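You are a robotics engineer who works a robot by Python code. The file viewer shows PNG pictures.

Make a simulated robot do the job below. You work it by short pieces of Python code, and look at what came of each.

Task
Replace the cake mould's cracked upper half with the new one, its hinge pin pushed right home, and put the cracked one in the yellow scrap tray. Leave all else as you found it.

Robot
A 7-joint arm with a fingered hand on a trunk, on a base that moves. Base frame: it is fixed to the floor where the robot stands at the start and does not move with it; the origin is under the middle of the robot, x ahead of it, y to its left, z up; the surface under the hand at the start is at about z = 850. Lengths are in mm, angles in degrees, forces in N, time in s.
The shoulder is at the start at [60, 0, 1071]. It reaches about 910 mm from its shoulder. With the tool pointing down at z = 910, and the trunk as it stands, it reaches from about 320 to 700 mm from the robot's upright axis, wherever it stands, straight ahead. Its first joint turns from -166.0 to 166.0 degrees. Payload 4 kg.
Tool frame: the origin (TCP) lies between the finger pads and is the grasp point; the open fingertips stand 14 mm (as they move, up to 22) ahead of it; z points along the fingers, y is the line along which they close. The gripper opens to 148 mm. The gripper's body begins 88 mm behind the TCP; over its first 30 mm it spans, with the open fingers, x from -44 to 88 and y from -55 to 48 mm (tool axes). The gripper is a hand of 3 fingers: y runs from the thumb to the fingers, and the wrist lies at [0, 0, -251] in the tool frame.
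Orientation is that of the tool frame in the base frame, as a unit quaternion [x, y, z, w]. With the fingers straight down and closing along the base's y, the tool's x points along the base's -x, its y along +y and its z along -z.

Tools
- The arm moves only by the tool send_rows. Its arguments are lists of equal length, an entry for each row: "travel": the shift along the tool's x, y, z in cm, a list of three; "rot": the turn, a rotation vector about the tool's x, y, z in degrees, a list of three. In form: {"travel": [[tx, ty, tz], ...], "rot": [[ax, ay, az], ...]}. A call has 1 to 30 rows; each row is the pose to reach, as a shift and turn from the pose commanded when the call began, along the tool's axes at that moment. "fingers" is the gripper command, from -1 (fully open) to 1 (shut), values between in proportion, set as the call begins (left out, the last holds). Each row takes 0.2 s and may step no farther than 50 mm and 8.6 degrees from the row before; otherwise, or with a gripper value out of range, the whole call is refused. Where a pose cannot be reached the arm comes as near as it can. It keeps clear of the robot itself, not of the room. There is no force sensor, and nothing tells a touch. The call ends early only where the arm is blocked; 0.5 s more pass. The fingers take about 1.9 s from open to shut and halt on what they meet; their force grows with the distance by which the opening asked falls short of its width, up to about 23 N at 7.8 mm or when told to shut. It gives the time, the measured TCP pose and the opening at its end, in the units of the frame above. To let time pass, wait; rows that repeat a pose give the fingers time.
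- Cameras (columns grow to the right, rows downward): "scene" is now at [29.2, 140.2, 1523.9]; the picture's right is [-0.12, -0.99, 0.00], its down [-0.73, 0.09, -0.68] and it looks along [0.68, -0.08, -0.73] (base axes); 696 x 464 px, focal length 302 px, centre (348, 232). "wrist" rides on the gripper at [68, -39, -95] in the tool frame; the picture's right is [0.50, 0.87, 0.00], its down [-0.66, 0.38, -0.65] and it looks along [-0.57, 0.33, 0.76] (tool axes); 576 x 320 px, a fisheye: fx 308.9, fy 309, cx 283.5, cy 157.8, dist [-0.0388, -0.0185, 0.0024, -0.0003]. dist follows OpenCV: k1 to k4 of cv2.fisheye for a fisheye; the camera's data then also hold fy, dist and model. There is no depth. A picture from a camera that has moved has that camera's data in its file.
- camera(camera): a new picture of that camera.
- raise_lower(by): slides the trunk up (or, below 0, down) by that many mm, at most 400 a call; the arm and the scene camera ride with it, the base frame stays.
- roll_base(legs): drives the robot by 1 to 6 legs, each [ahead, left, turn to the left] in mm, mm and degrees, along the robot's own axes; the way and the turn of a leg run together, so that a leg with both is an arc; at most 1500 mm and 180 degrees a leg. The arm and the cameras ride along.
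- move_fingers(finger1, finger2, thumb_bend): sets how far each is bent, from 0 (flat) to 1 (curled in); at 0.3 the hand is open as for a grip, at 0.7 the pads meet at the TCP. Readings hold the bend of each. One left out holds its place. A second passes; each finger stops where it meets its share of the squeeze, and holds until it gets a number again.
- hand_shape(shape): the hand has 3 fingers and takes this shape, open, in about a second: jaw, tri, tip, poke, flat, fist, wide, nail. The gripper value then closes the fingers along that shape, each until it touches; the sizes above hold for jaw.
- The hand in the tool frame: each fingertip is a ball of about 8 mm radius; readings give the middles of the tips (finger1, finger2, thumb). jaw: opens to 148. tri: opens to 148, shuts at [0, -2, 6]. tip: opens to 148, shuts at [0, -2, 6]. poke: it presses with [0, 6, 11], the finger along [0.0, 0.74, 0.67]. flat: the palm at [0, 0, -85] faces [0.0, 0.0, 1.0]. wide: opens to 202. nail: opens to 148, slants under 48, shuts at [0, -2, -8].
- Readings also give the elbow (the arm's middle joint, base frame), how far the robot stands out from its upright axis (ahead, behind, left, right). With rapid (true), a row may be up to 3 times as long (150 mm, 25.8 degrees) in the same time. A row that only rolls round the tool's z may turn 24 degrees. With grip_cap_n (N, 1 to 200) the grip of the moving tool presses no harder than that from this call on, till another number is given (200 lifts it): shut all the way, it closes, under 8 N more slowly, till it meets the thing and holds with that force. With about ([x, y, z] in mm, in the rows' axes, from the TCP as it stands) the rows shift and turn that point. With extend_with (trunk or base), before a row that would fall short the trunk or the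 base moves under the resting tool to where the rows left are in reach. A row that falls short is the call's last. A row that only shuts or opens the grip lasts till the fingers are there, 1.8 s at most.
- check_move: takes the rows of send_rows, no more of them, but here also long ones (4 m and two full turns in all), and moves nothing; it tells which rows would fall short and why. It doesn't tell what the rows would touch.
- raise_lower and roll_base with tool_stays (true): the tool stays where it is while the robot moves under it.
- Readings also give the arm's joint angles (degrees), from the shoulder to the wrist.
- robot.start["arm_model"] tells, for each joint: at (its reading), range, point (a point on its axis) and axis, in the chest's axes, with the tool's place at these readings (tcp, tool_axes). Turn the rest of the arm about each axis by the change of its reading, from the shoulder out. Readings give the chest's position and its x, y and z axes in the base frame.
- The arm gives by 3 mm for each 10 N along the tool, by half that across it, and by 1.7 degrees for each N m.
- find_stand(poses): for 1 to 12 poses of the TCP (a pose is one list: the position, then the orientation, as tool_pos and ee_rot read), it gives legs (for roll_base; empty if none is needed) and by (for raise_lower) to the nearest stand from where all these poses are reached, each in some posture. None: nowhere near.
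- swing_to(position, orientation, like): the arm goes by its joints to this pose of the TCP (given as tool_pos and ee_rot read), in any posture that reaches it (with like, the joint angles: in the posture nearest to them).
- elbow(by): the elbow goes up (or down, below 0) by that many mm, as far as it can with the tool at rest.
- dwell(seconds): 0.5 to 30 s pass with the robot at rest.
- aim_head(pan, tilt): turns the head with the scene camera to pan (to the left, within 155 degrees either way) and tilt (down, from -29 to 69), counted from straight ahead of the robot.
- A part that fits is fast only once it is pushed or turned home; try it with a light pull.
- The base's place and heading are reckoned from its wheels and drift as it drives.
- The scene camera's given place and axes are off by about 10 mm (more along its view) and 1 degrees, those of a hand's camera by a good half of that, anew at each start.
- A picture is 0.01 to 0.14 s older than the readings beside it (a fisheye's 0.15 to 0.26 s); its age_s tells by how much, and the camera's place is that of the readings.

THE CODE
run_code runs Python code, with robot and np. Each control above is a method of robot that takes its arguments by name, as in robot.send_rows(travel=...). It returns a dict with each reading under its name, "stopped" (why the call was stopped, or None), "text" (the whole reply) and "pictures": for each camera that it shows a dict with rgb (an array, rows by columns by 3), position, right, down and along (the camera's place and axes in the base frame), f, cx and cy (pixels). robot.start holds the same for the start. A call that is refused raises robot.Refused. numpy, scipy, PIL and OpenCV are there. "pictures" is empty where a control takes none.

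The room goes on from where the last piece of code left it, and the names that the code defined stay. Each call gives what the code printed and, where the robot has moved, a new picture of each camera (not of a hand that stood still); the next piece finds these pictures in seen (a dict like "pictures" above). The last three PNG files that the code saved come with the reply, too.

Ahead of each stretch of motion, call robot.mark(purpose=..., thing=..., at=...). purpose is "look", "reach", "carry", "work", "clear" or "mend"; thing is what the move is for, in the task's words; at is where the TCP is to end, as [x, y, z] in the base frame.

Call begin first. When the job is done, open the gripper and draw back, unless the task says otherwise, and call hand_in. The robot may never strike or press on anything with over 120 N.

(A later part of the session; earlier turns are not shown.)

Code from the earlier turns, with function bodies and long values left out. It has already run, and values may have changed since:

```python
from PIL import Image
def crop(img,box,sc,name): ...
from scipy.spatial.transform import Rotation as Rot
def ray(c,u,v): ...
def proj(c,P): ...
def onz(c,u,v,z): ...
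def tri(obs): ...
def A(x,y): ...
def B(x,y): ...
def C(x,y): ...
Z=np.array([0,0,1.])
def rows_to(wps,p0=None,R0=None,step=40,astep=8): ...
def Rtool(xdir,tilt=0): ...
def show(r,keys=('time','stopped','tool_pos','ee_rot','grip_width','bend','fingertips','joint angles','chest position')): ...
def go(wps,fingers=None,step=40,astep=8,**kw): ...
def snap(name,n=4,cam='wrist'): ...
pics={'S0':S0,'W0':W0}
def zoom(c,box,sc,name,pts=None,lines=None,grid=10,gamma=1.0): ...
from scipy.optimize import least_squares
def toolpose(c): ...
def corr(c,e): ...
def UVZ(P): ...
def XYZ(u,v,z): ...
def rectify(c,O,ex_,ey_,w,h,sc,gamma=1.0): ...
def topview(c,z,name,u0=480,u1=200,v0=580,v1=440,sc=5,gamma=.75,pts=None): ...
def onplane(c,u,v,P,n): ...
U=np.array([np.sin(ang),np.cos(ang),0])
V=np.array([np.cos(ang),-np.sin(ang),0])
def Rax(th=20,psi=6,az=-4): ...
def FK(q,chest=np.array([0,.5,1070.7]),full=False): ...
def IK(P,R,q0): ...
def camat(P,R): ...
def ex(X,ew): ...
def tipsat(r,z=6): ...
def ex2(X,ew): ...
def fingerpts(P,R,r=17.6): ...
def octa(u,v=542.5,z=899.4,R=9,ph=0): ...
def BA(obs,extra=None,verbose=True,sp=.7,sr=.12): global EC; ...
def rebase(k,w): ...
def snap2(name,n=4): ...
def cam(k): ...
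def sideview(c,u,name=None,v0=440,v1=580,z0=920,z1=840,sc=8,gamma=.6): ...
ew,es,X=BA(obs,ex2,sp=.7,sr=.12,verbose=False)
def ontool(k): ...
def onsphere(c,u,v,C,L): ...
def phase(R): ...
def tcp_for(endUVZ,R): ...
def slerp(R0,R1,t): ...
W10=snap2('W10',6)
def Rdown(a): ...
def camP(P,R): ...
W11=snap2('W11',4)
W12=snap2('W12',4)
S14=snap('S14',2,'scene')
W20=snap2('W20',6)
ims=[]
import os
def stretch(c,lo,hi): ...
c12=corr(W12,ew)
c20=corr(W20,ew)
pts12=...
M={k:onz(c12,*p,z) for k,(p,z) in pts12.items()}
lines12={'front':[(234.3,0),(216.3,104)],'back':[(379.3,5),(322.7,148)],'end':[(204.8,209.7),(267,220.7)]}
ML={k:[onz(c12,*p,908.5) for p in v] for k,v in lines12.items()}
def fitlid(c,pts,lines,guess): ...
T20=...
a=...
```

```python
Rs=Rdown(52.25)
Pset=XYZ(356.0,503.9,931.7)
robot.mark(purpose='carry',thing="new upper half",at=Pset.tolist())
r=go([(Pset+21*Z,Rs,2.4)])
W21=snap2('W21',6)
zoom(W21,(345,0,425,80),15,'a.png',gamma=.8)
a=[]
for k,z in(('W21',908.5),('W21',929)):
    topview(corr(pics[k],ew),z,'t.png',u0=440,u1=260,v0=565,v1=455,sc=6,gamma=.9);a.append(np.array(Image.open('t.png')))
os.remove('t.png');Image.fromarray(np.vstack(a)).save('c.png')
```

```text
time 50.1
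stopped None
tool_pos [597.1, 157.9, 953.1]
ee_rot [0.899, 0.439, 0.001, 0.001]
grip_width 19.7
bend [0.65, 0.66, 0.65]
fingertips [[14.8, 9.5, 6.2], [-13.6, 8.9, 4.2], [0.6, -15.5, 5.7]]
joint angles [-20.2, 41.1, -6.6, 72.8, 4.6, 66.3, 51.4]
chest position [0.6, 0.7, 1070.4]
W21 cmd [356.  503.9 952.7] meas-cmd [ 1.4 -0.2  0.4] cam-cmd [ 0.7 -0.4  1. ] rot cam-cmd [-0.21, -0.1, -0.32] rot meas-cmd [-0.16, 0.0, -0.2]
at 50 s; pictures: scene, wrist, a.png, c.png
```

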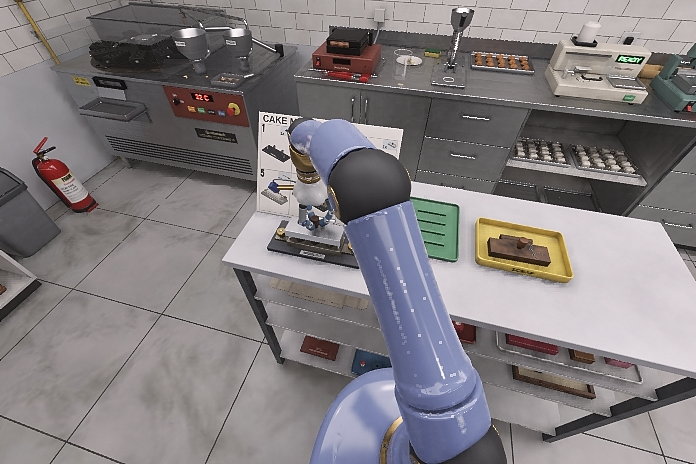

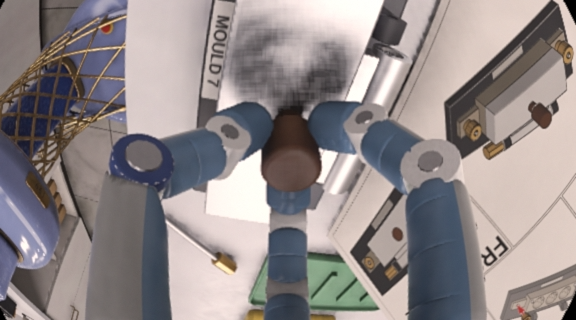

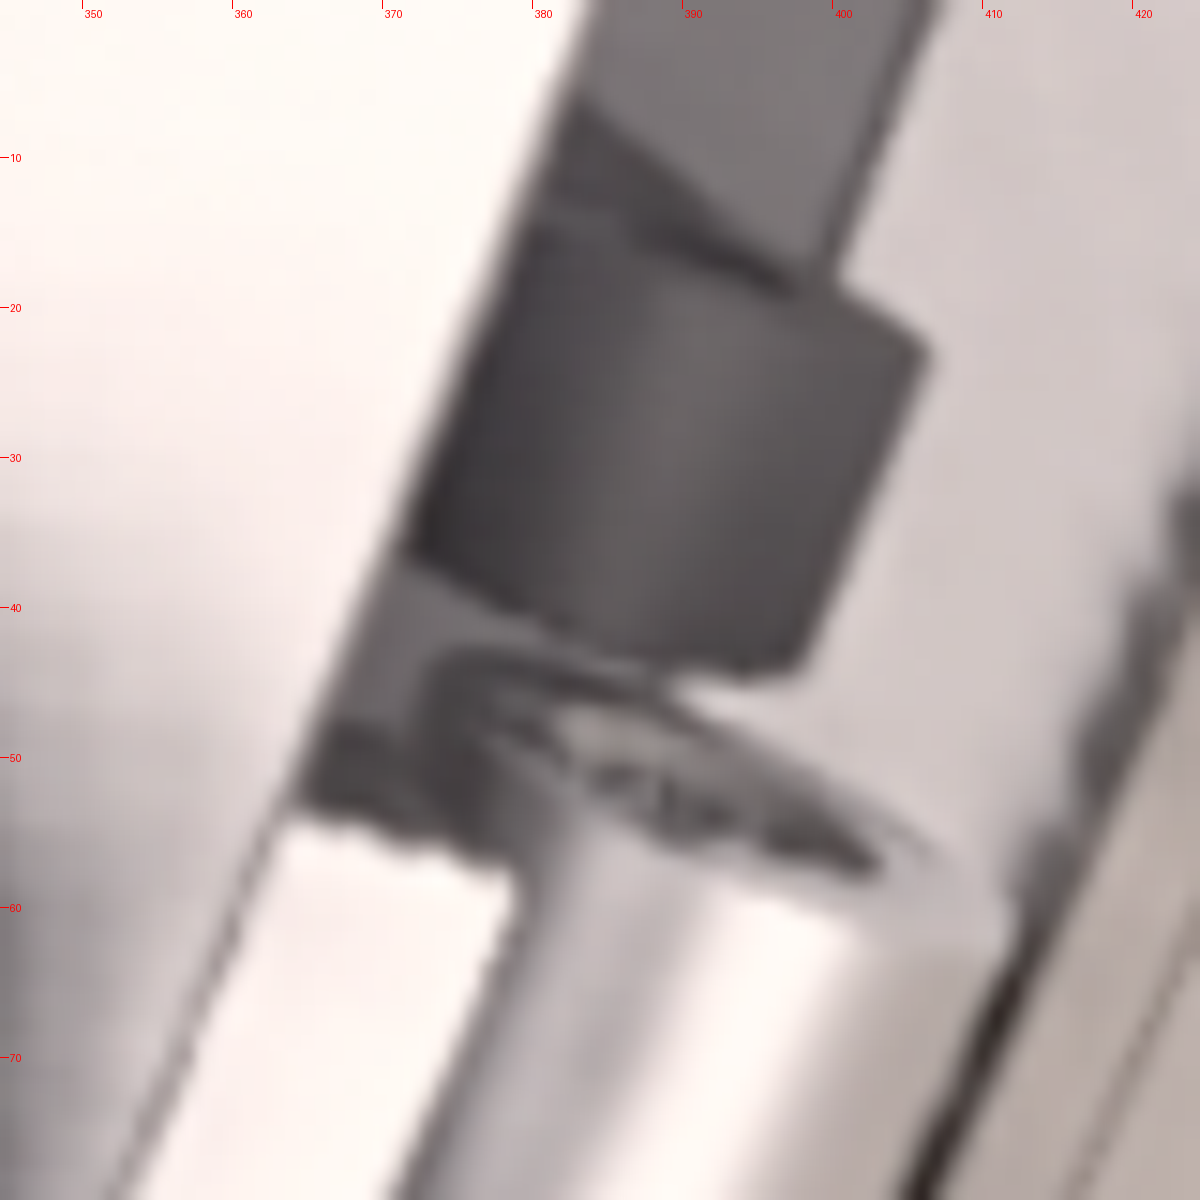

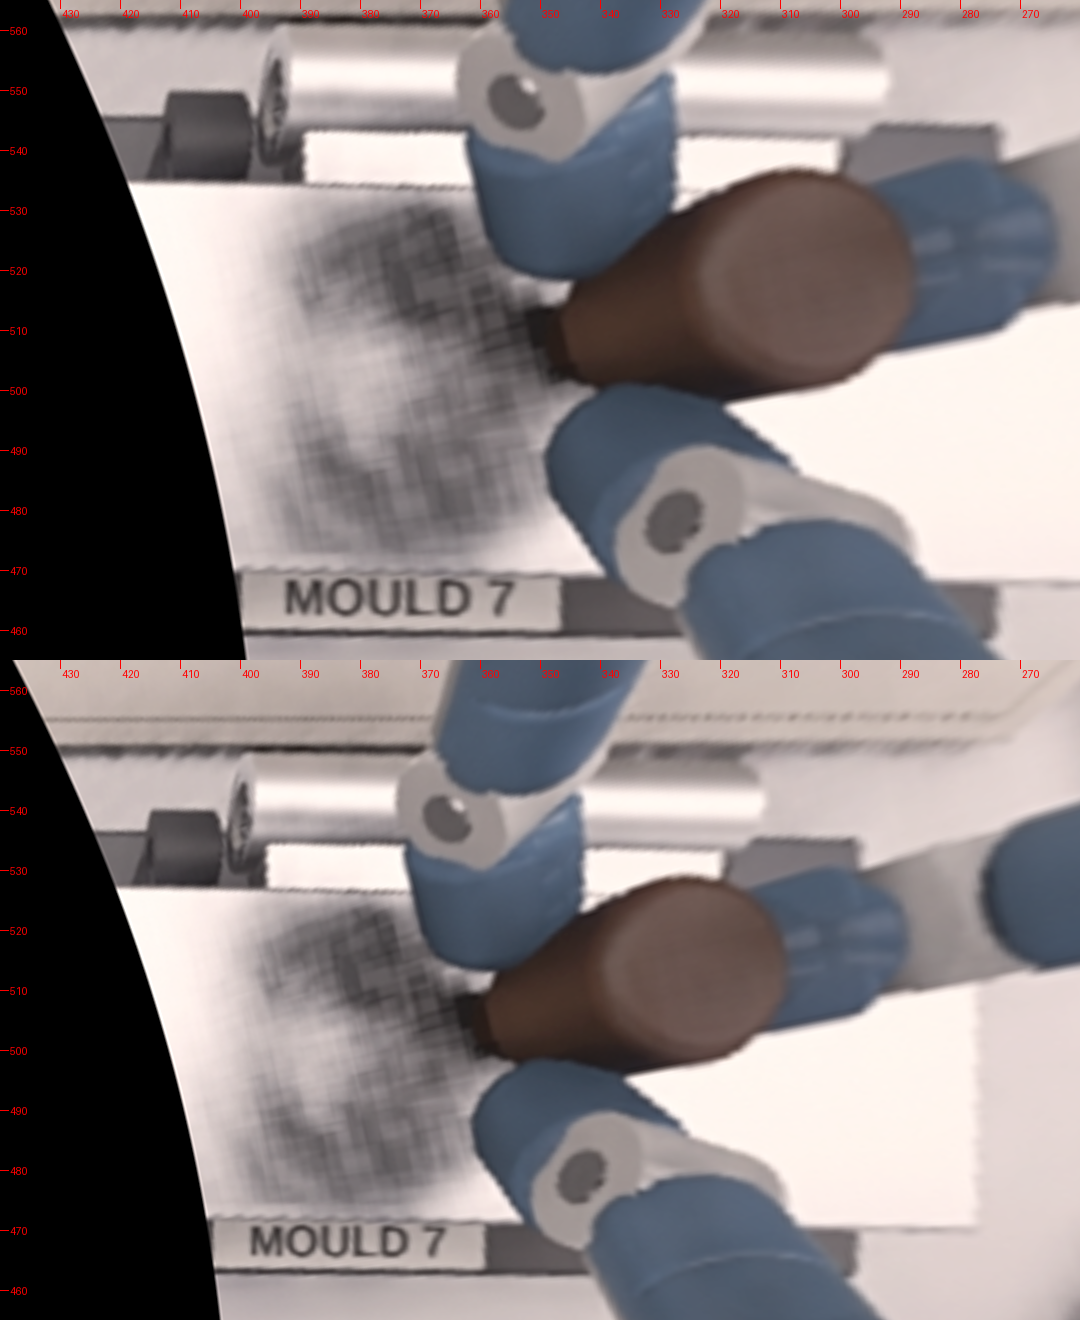

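```python
r=go([(Pset+9*Z,Rs,3),(Pset,Rs,3)])
W22=snap2('W22',6)
zoom(W22,(350,5,430,85),13,'a.png',gamma=.8)
a=[]
for k,z in(('W12',908.5),('W22',908.5)):
    topview(corr(pics[k],ew),z,'t.png',u0=440,u1=260,v0=565,v1=455,sc=6,gamma=.9);a.append(np.array(Image.open('t.png')))
os.remove('t.png');Image.fromarray(np.vstack(a)).save('c.png')
S22=snap('S22',2,'scene');zoom(S22,(255,195,375,275),10,'b.png')
```

```text
time 51.9
stopped None
tool_pos [597.0, 156.4, 933.8]
ee_rot [0.899, 0.439, 0.001, 0.001]
grip_width 19.8
bend [0.65, 0.66, 0.65]
fingertips [[14.8, 9.5, 6.2], [-14.2, 10.0, 5.2], [0.1, -14.6, 5.0]]
joint angles [-21.2, 42.3, -8.3, 74.5, 6.1, 63.6, 50.4]
chest position [0.7, 0.8, 1069.5]
W22 cmd [356.  503.9 931.7] meas-cmd [0.  0.2 2.1] cam-cmd [-0.2  0.7  0.4] rot cam-cmd [-0.14, -0.08, -0.27] rot meas-cmd [-0.16, 0.0, -0.2]
at 52 s; pictures: scene, wrist, a.png, c.png, b.png
```

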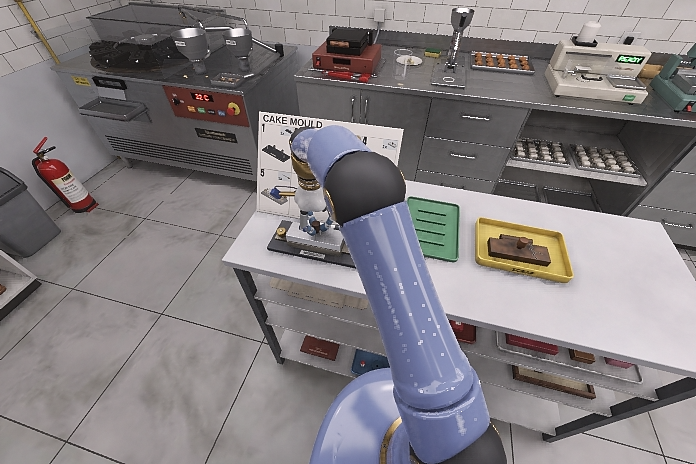

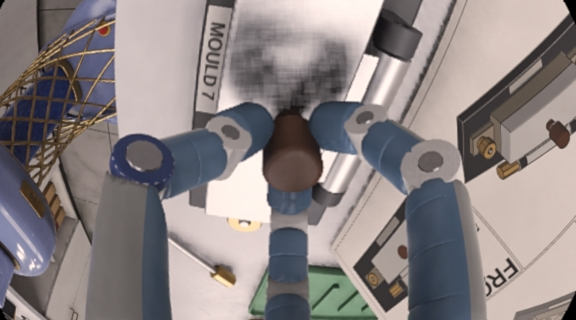

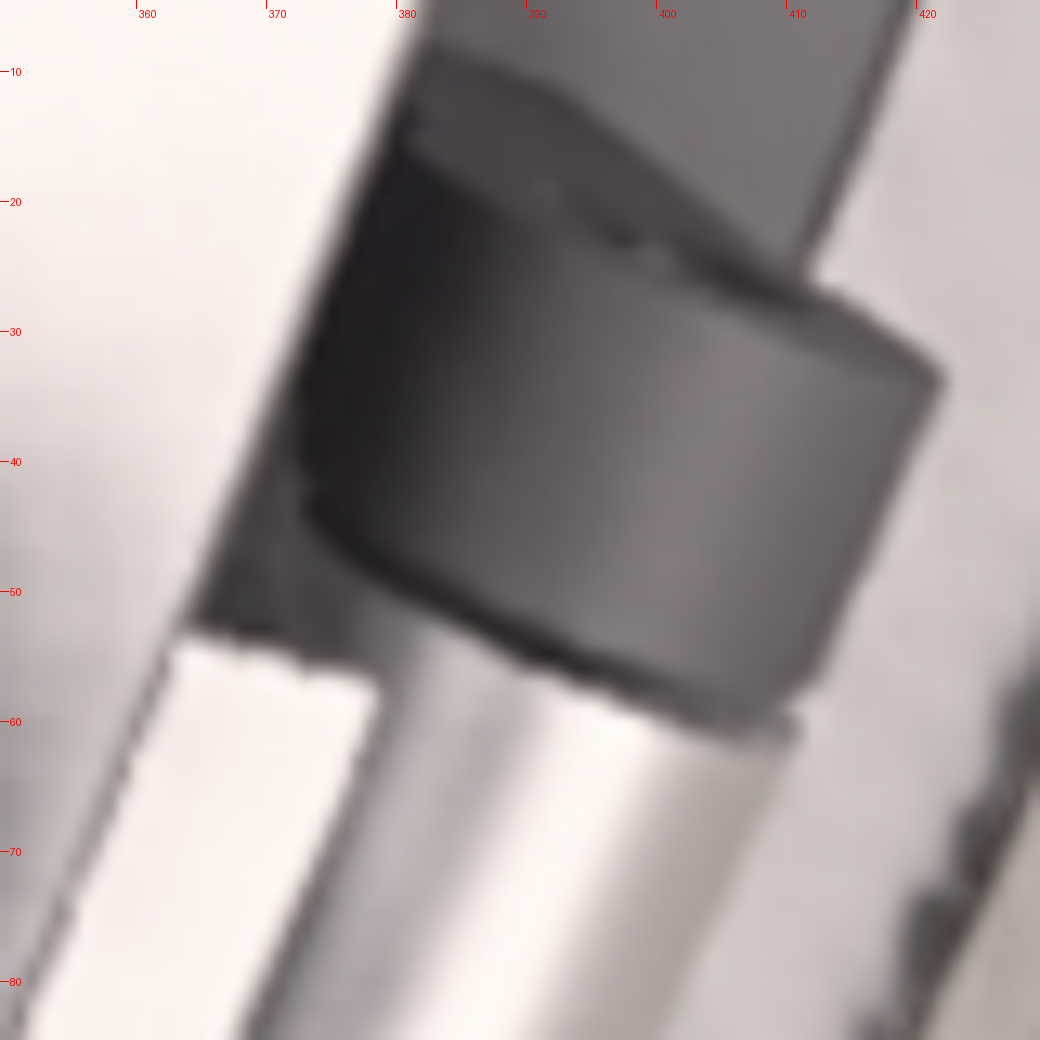

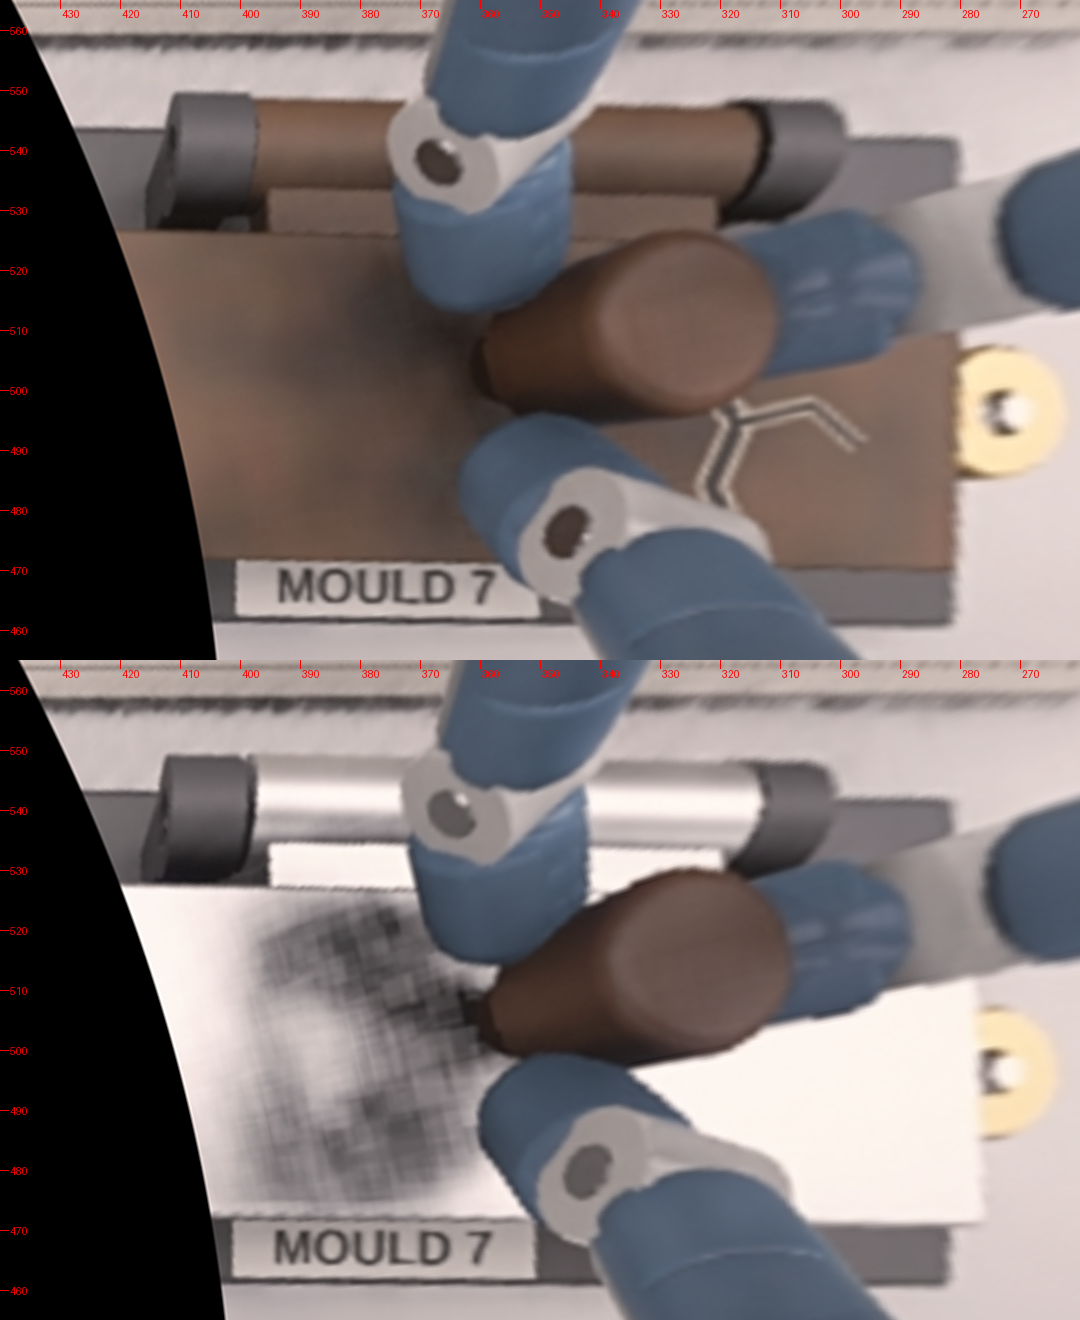

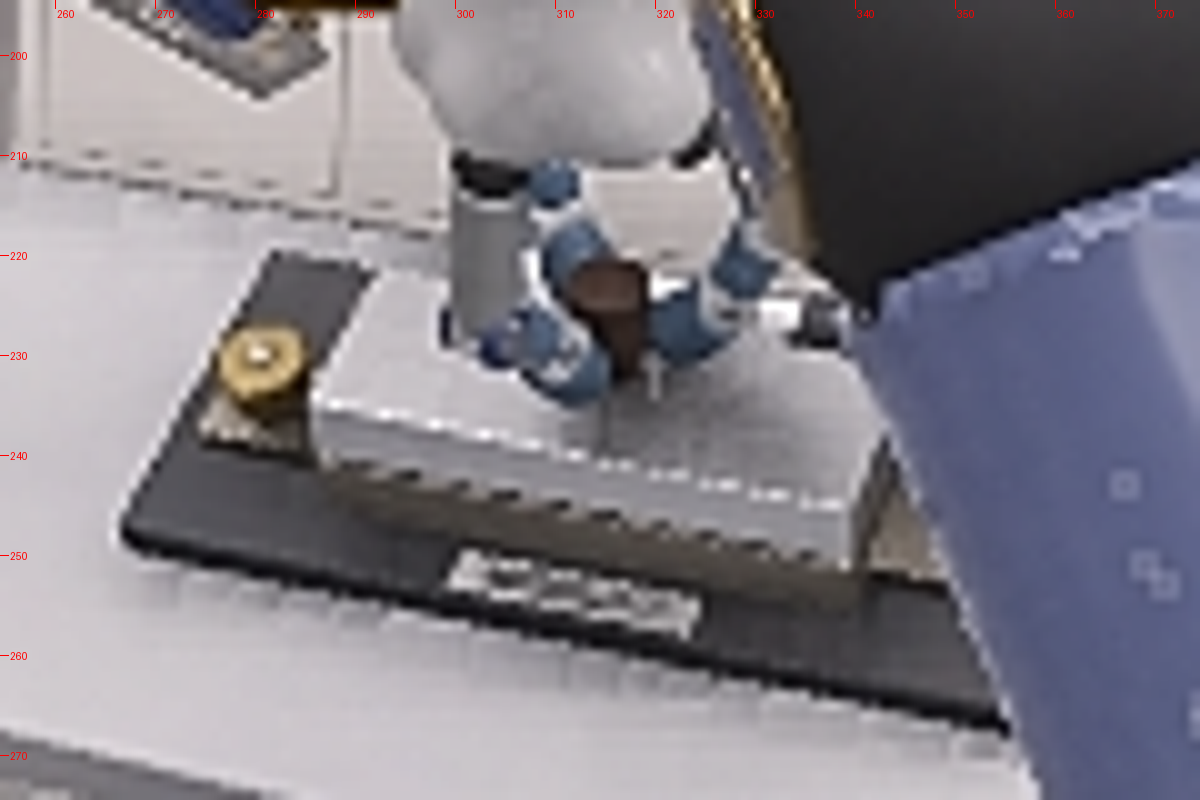

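```python
zoom(stretch(W22,60,255),(190,140,370,235),7.5,'a.png')
a=[]
for c_ in (stretch(W22,60,255),):
    zoom(c_,(185,0,260,125),8,'b.png')
d1=np.clip(128+2*(W22['rgb'].astype(float)-W21['rgb']),0,255).astype(np.uint8)
crop(d1,(160,0,460,260),4,'c.png')
```

```text
at 52 s; pictures: a.png, b.png, c.png
```

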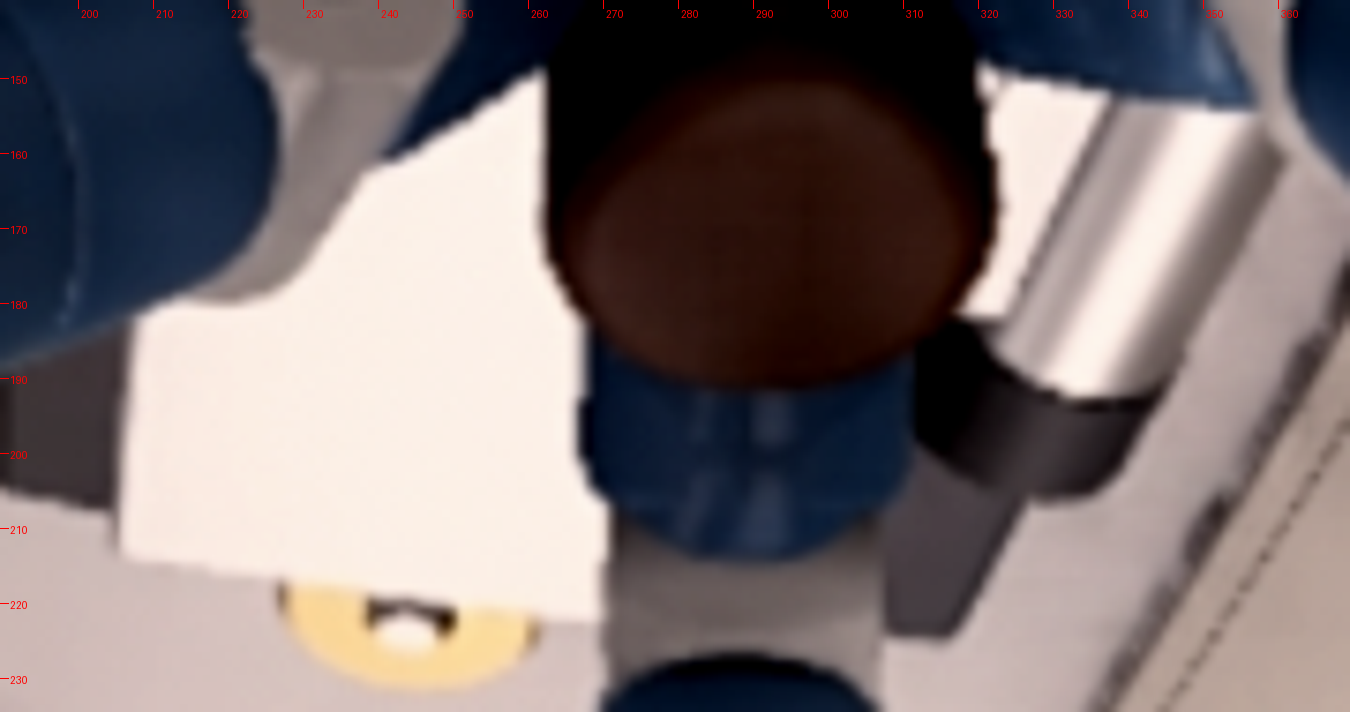

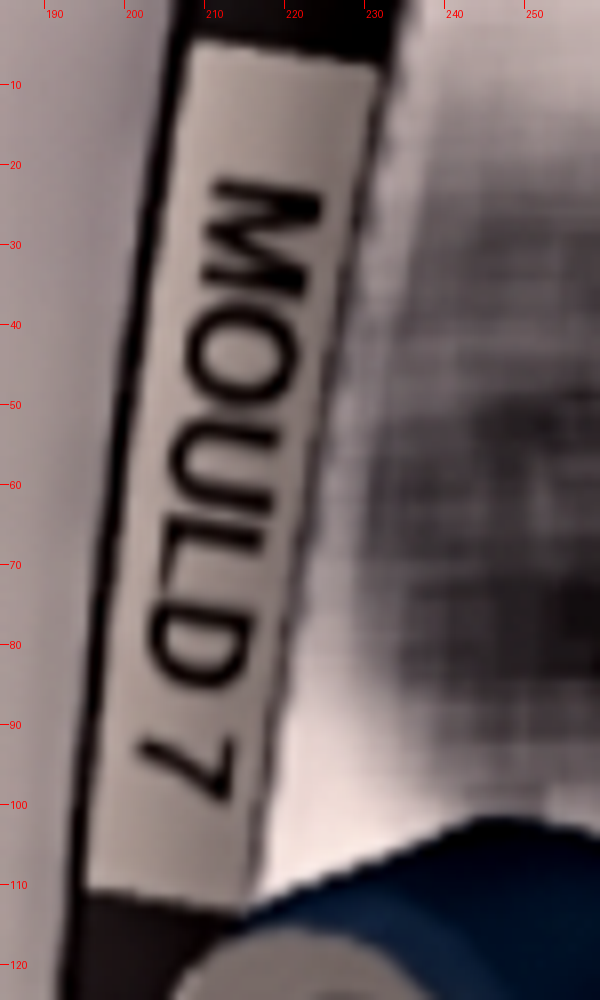

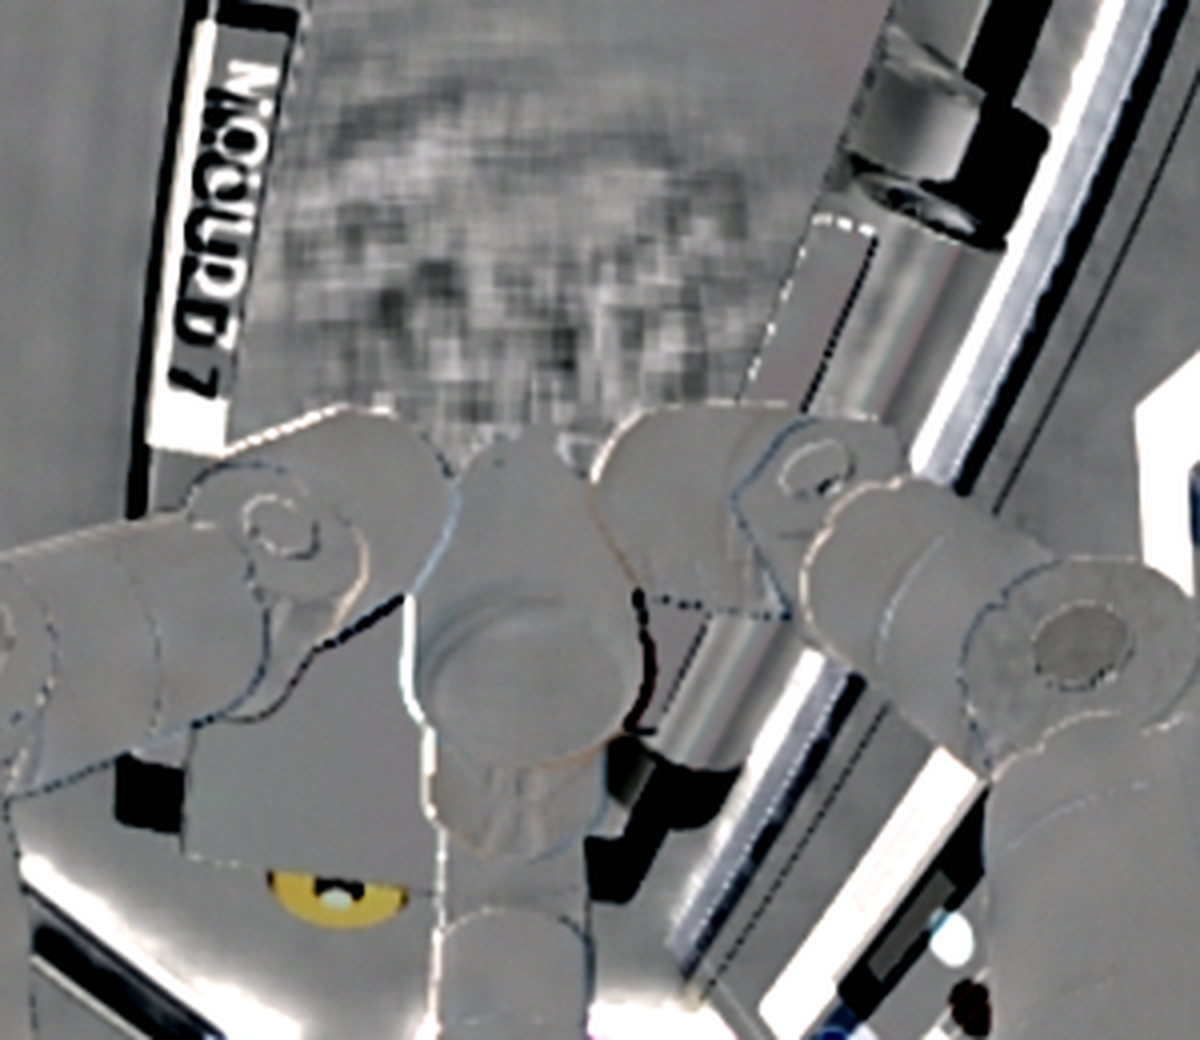

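```python
for k in('webL1','webL2','webR2'):M[k]=onz(c12,*pts12[k][0],904.2)
# mould landmarks as seen in W12 -> refine other cameras into the W12 frame
LM={'labelFR':((196,114.5),866),'labelFL':((209,9.2),866),'M':((211.3,26.7),866),'7':((202.5,96.7),866),'lugo':((421.3,38.5),902.5),'lugi':((411.3,63),902.3),'stud':((244.5,226.3),895),'plateBR':((317,227.3),866)}
LM={k:onz(c12,*p,z) for k,(p,z) in LM.items()}
def relock(c,o):
    f=lambda e:np.r_[np.concatenate([proj(corr(c,e),LM[k])[0]-p for k,p in o.items()])/.4,e[:3]/1.5,e[3:]/.15]
    res=least_squares(f,np.zeros(6));c2=corr(c,res.x);print('cam shift',UVZ(c2['position']-c['position']),res.x[3:].round(2).tolist(),(res.fun[:-6]*.4).round(1));return c2
c22=relock(corr(W22,ew),{'labelFR':(195.2,110.6),'labelFL':(208.3,4.4),'M':(211,22),'7':(201.8,92.7),'lugo':(422.3,33.3),'lugi':(412.3,57.7),'stud':(244,223.8),'plateBR':(316.3,225)})
T22,x22=fitlid(c22,{'FR':(205.3,213.5),'webL1':(363,53),'webL2':(378.7,57.3),'webR2':(323.2,182.5),'knob':(292.2,171)},{'front':[(235.5,0),(216.3,108)],'back':[(382.7,5),(322.5,150.5)],'end':[(267,222.8)]},[0,0,0,0,0,0])
for k in M:print(k,UVZ(M[k]),UVZ(T22(M[k])))
for p in[(431,472,908.5),(431,526,908.5),(281,525,908.5),(281,471,908.5)]:print(p,UVZ(T22(XYZ(*p))))
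```

```text
cam shift [-1.2  0.1  0.2] [-0.04, 0.0, 0.06] [-0.1  0.1  0.4 -0.1 -0.1 -0.1 -0.1 -0.1 -0.1 -0.  -0.1  0.2 -0.2 -0.1
  0.4  0. ]
fit [-1.21, 1.01, 2.27, 1.66, -0.48, -0.01] res [-0.9 -0.4  0.2  0.3 -0.1  0.5  0.3 -0.   0.4 -0.1 -0.2 -0.1 -0.8  1.1
  0.3]
FR [281.2 470.2 908.5] [280.  471.2 912.4]
webL1 [393.8 527.6 904.2] [392.5 528.5 905.5]
webL2 [393.8 535.2 904.2] [392.6 536.  905.2]
webR2 [316.8 534.1 904.2] [315.5 535.  905.9]
knob [355.8 503.9 941.8] [354.9 505.9 944.1]
(431, 472, 908.5) [429.8 473.  911.1]
(431, 526, 908.5) [429.8 527.  909.5]
(281, 525, 908.5) [279.8 526.  910.8]
(281, 471, 908.5) [279.8 472.  912.4]
at 52 s; pictures: none, as the robot has not moved
```

```python
Pset2=Pset+XYZ(.3,-1.0,-3.0)
r=go([(Pset+XYZ(.3,-1.0,-1.2),Rs),(Pset2,Rs)])
W23=snap2('W23',6)
zoom(W23,(350,5,430,85),13,'a.png',gamma=.8)
zoom(stretch(W23,60,255),(190,140,370,235),7.5,'b.png')
zoom(stretch(W23,60,255),(185,0,260,125),8,'c.png')
```

```text
time 52.5
stopped None
tool_pos [596.0, 156.4, 931.5]
ee_rot [0.899, 0.439, 0.001, 0.002]
grip_width 19.8
bend [0.65, 0.66, 0.65]
fingertips [[14.8, 9.5, 6.2], [-14.2, 10.0, 5.2], [0.1, -14.6, 5.0]]
joint angles [-21.4, 42.2, -8.3, 74.8, 6.1, 63.2, 50.6]
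chest position [0.3, 0.6, 1069.6]
W23 cmd [356.3 502.9 928.7] meas-cmd [-0.6  0.3  2.8] cam-cmd [-0.5  0.1  2.4] rot cam-cmd [-0.33, 0.0, -0.33] rot meas-cmd [-0.25, -0.07, -0.2]
at 52 s; pictures: scene, wrist, a.png, b.png, c.png
```

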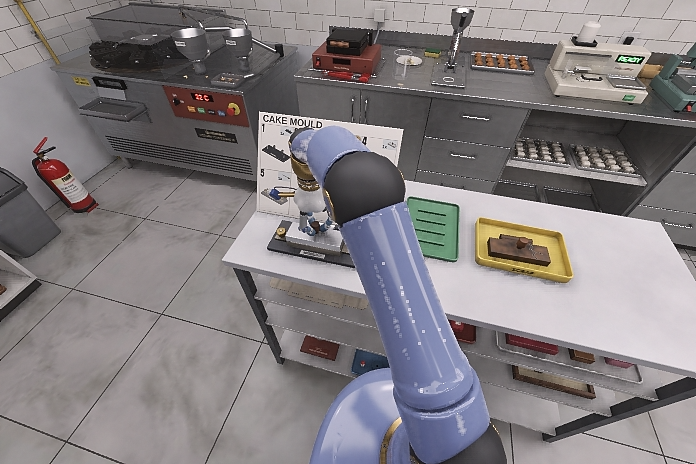

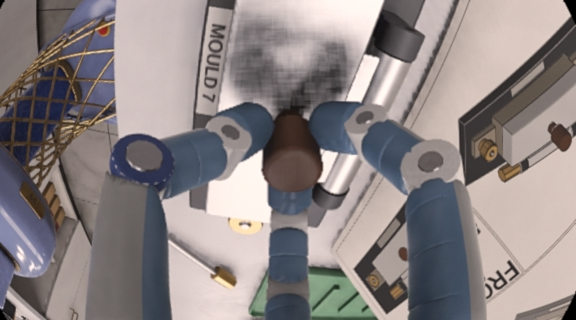

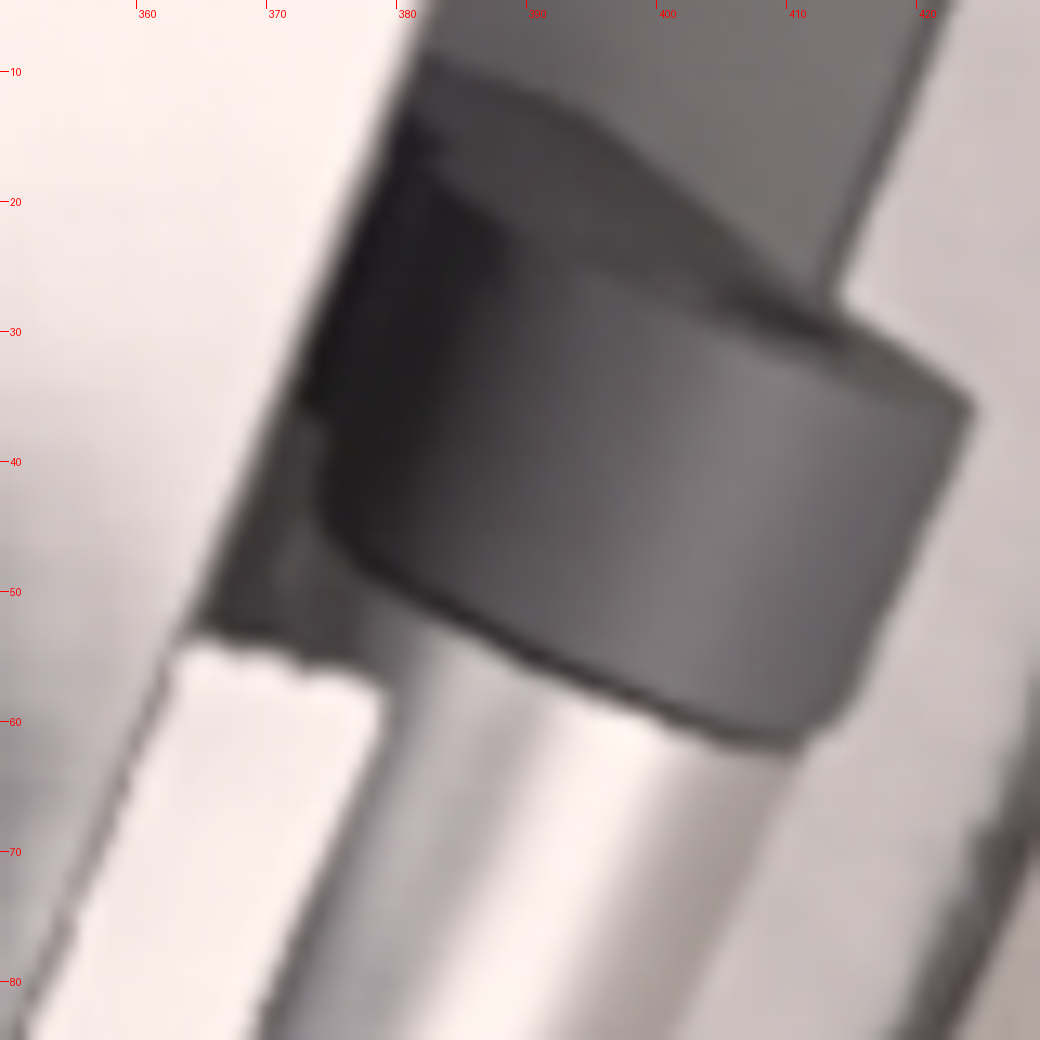

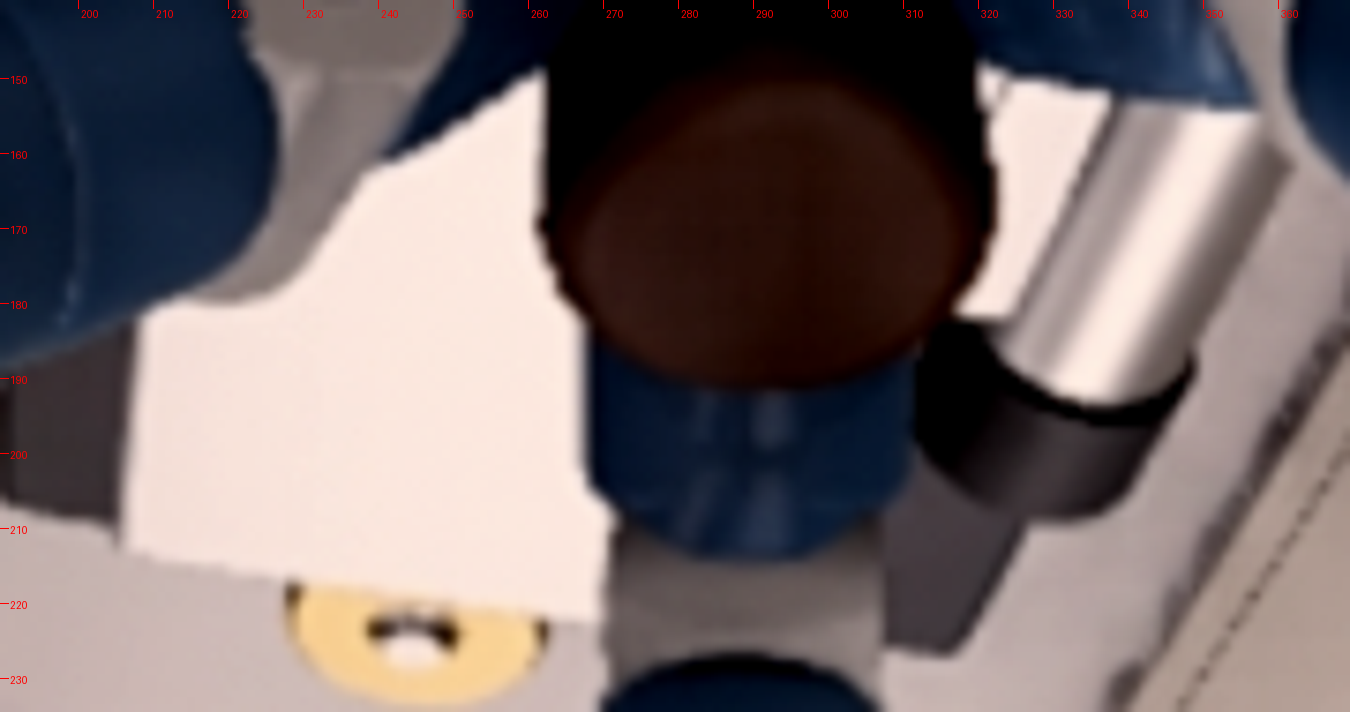

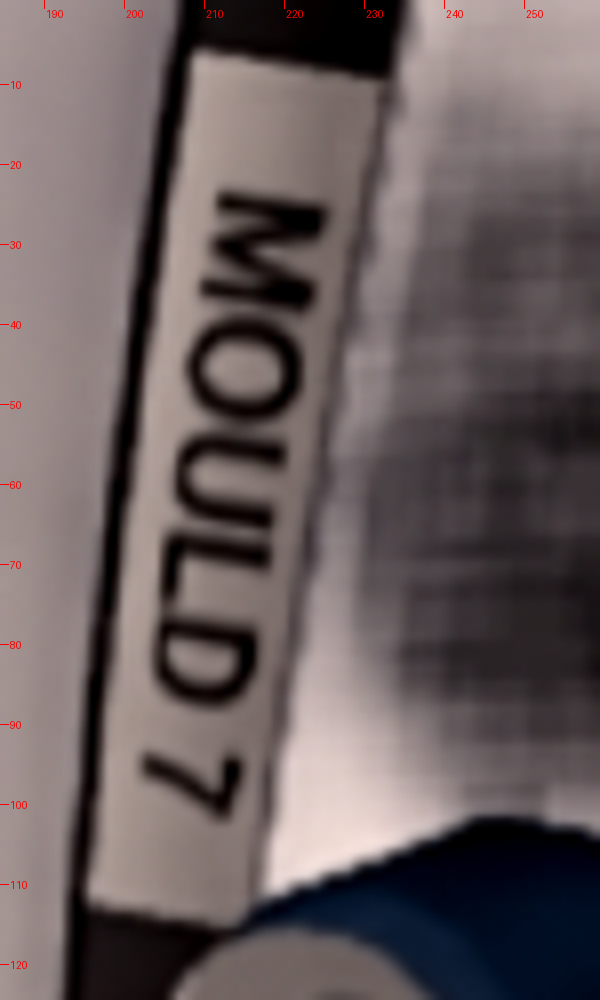

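```python
robot.mark(purpose='clear',thing="new upper half",at=(Pset2+50*Z).tolist())
r=go([(Pset2+1.5*Z,Rs),(Pset2+2.5*Z,Rs),(Pset2+3*Z,Rs)],fingers=.25)
W24=snap2('W24',6)
zoom(W24,(350,5,430,85),13,'a.png',gamma=.8)
zoom(stretch(W24,40,255),(190,140,370,235),7.5,'b.png')
a=[]
for k,z in(('W12',908.5),('W24',908.5)):
    topview(corr(pics[k],ew),z,'t.png',u0=440,u1=260,v0=565,v1=455,sc=6,gamma=.9);a.append(np.array(Image.open('t.png')))
os.remove('t.png');Image.fromarray(np.vstack(a)).save('c.png')
```

```text
time 53.5
stopped None
tool_pos [595.0, 156.5, 934.4]
ee_rot [0.899, 0.439, 0.001, 0.001]
grip_width 39.2
bend [0.6, 0.6, 0.59]
fingertips [[22.7, 14.3, 6.0], [-22.1, 13.7, 6.4], [0.0, -26.7, 5.7]]
joint angles [-21.5, 42.0, -8.3, 74.9, 6.1, 63.4, 50.6]
chest position [0.3, 0.6, 1069.5]
W24 cmd [356.3 502.9 931.7] meas-cmd [-0.9 -0.7  2.7] cam-cmd [-0.2 -0.4  1.4] rot cam-cmd [-0.19, -0.0, -0.35] rot meas-cmd [-0.16, 0.0, -0.2]
at 54 s; pictures: scene, wrist, a.png, b.png, c.png
```

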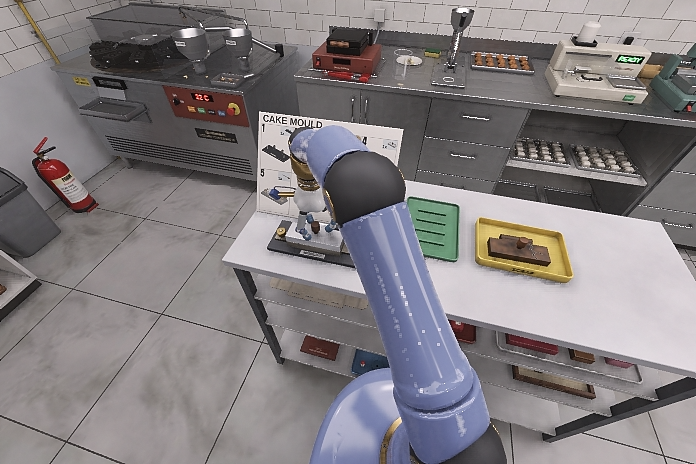

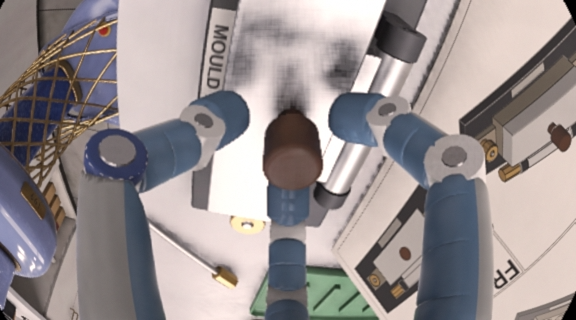

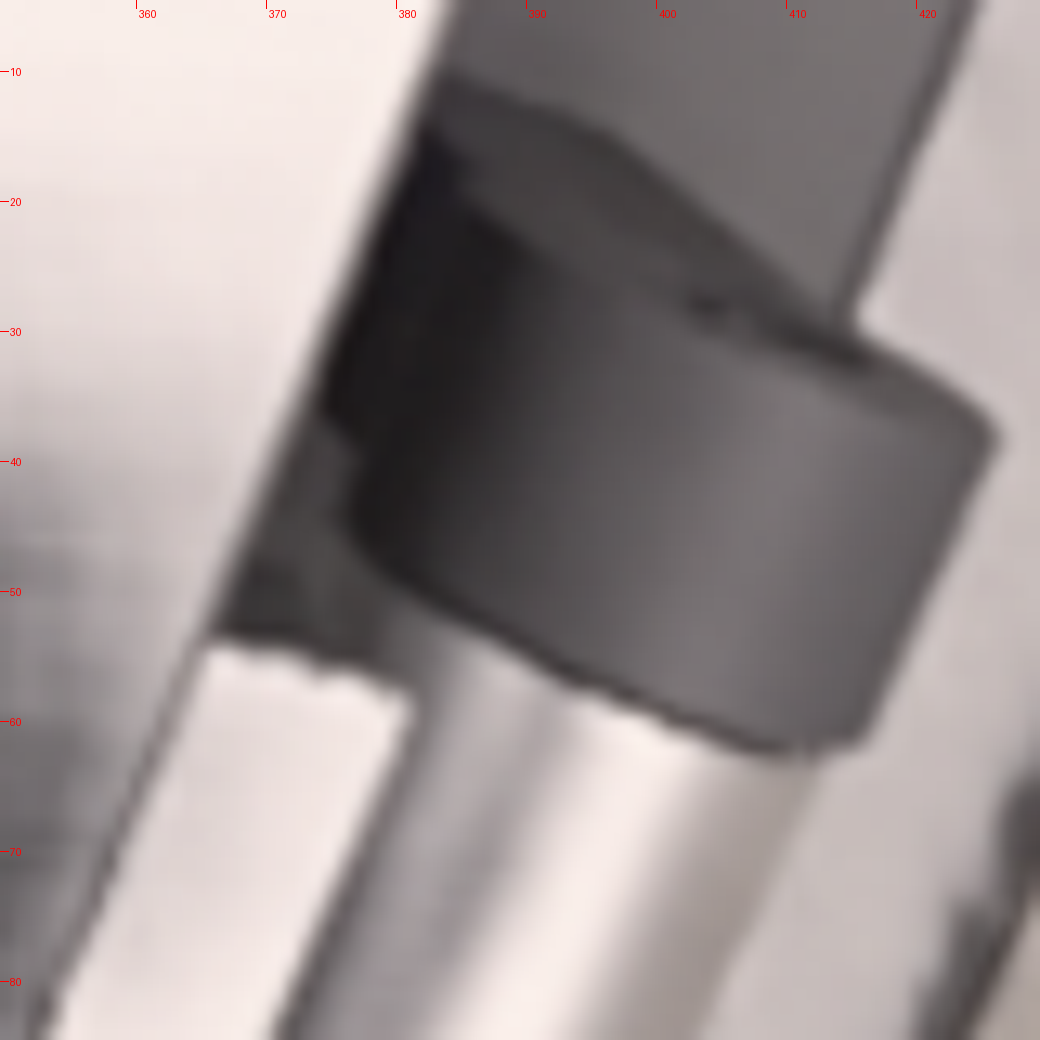

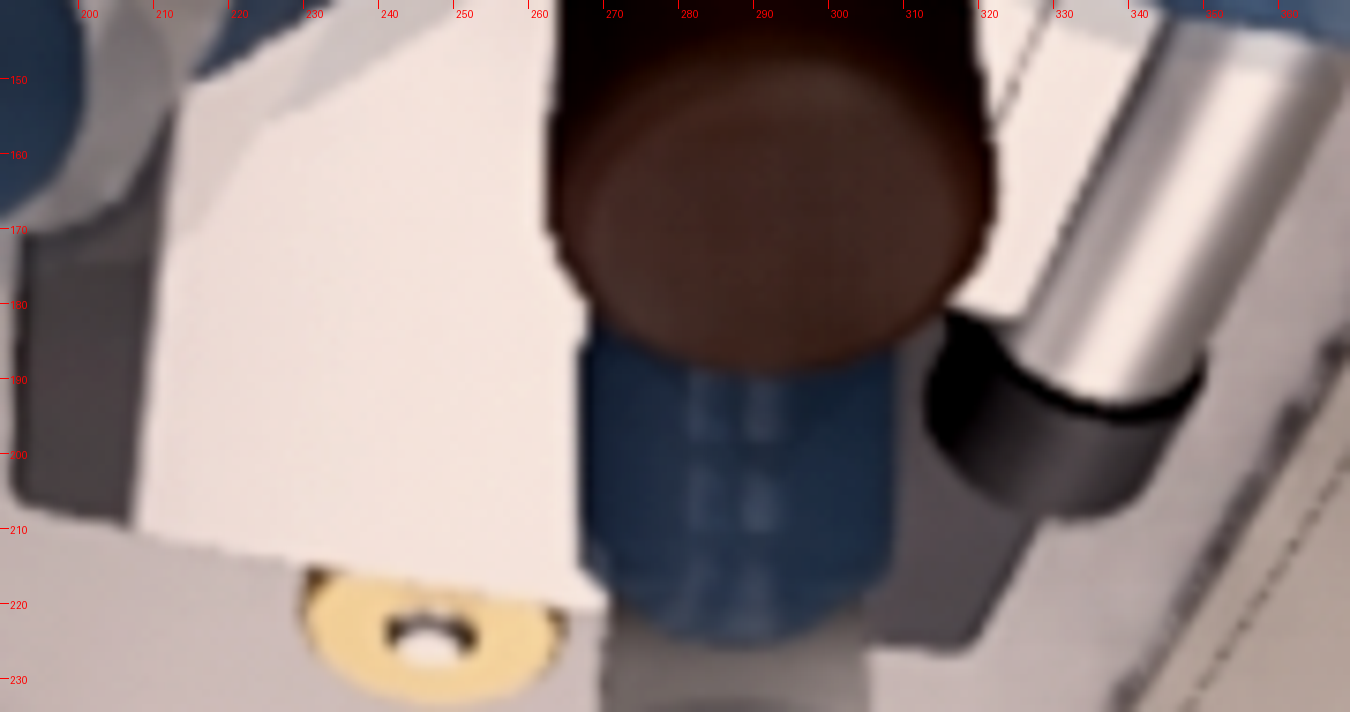

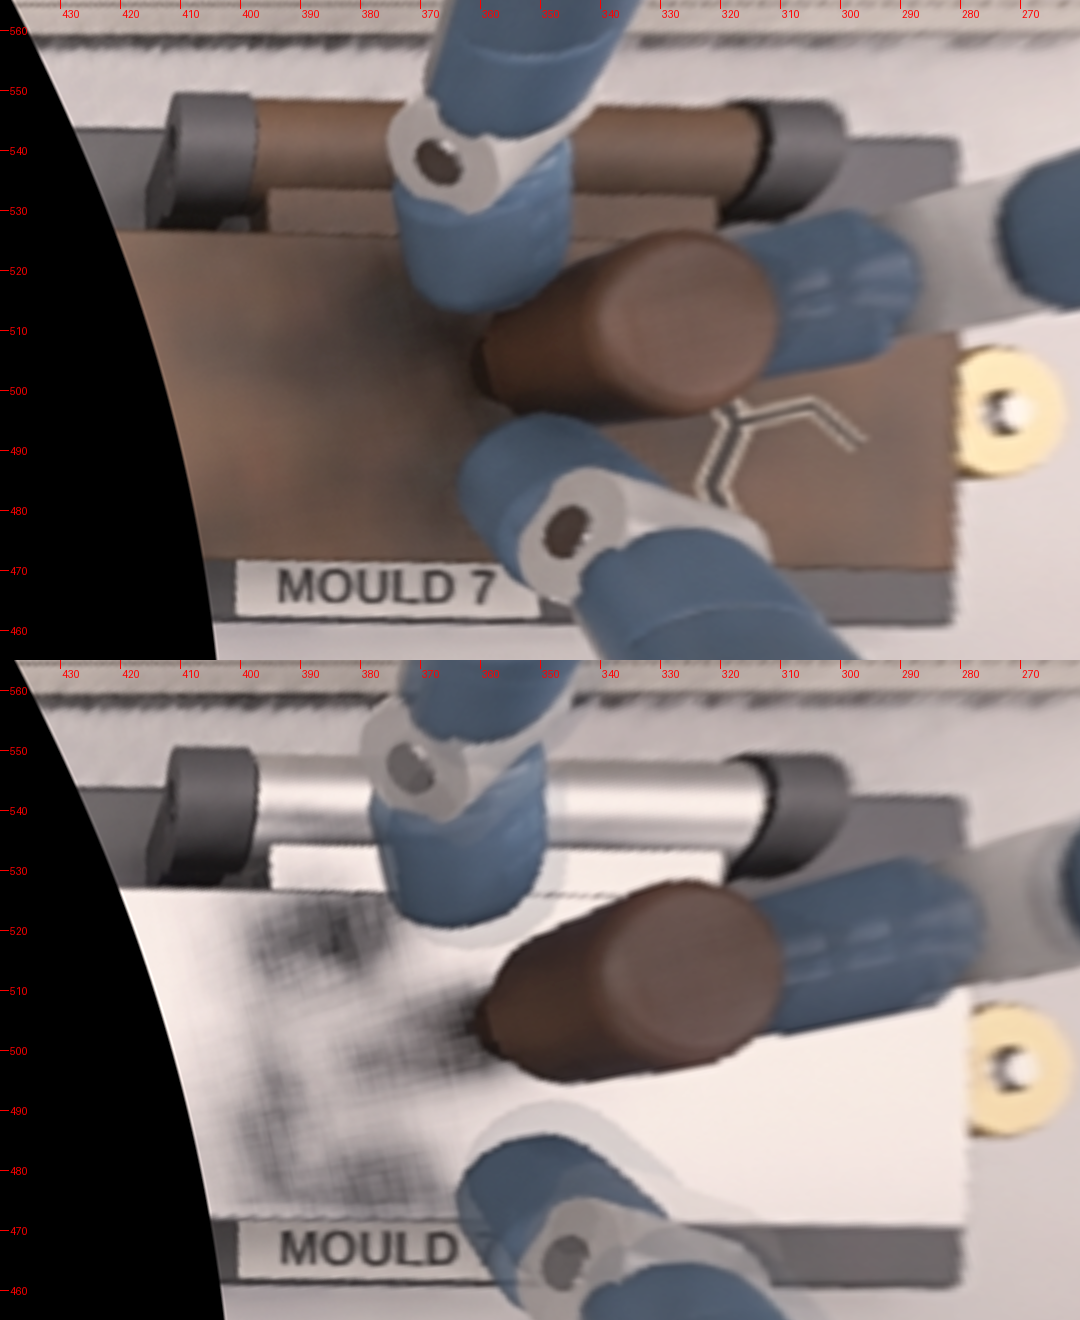

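```python
zoom(S14,(360,250,430,300),16,'a.png')
zoom(W11,(135,170,255,270),10,'b.png')
zoom(W10,(40,50,130,130),10,'c.png')
```

```text
at 54 s; pictures: a.png, b.png, c.png
```

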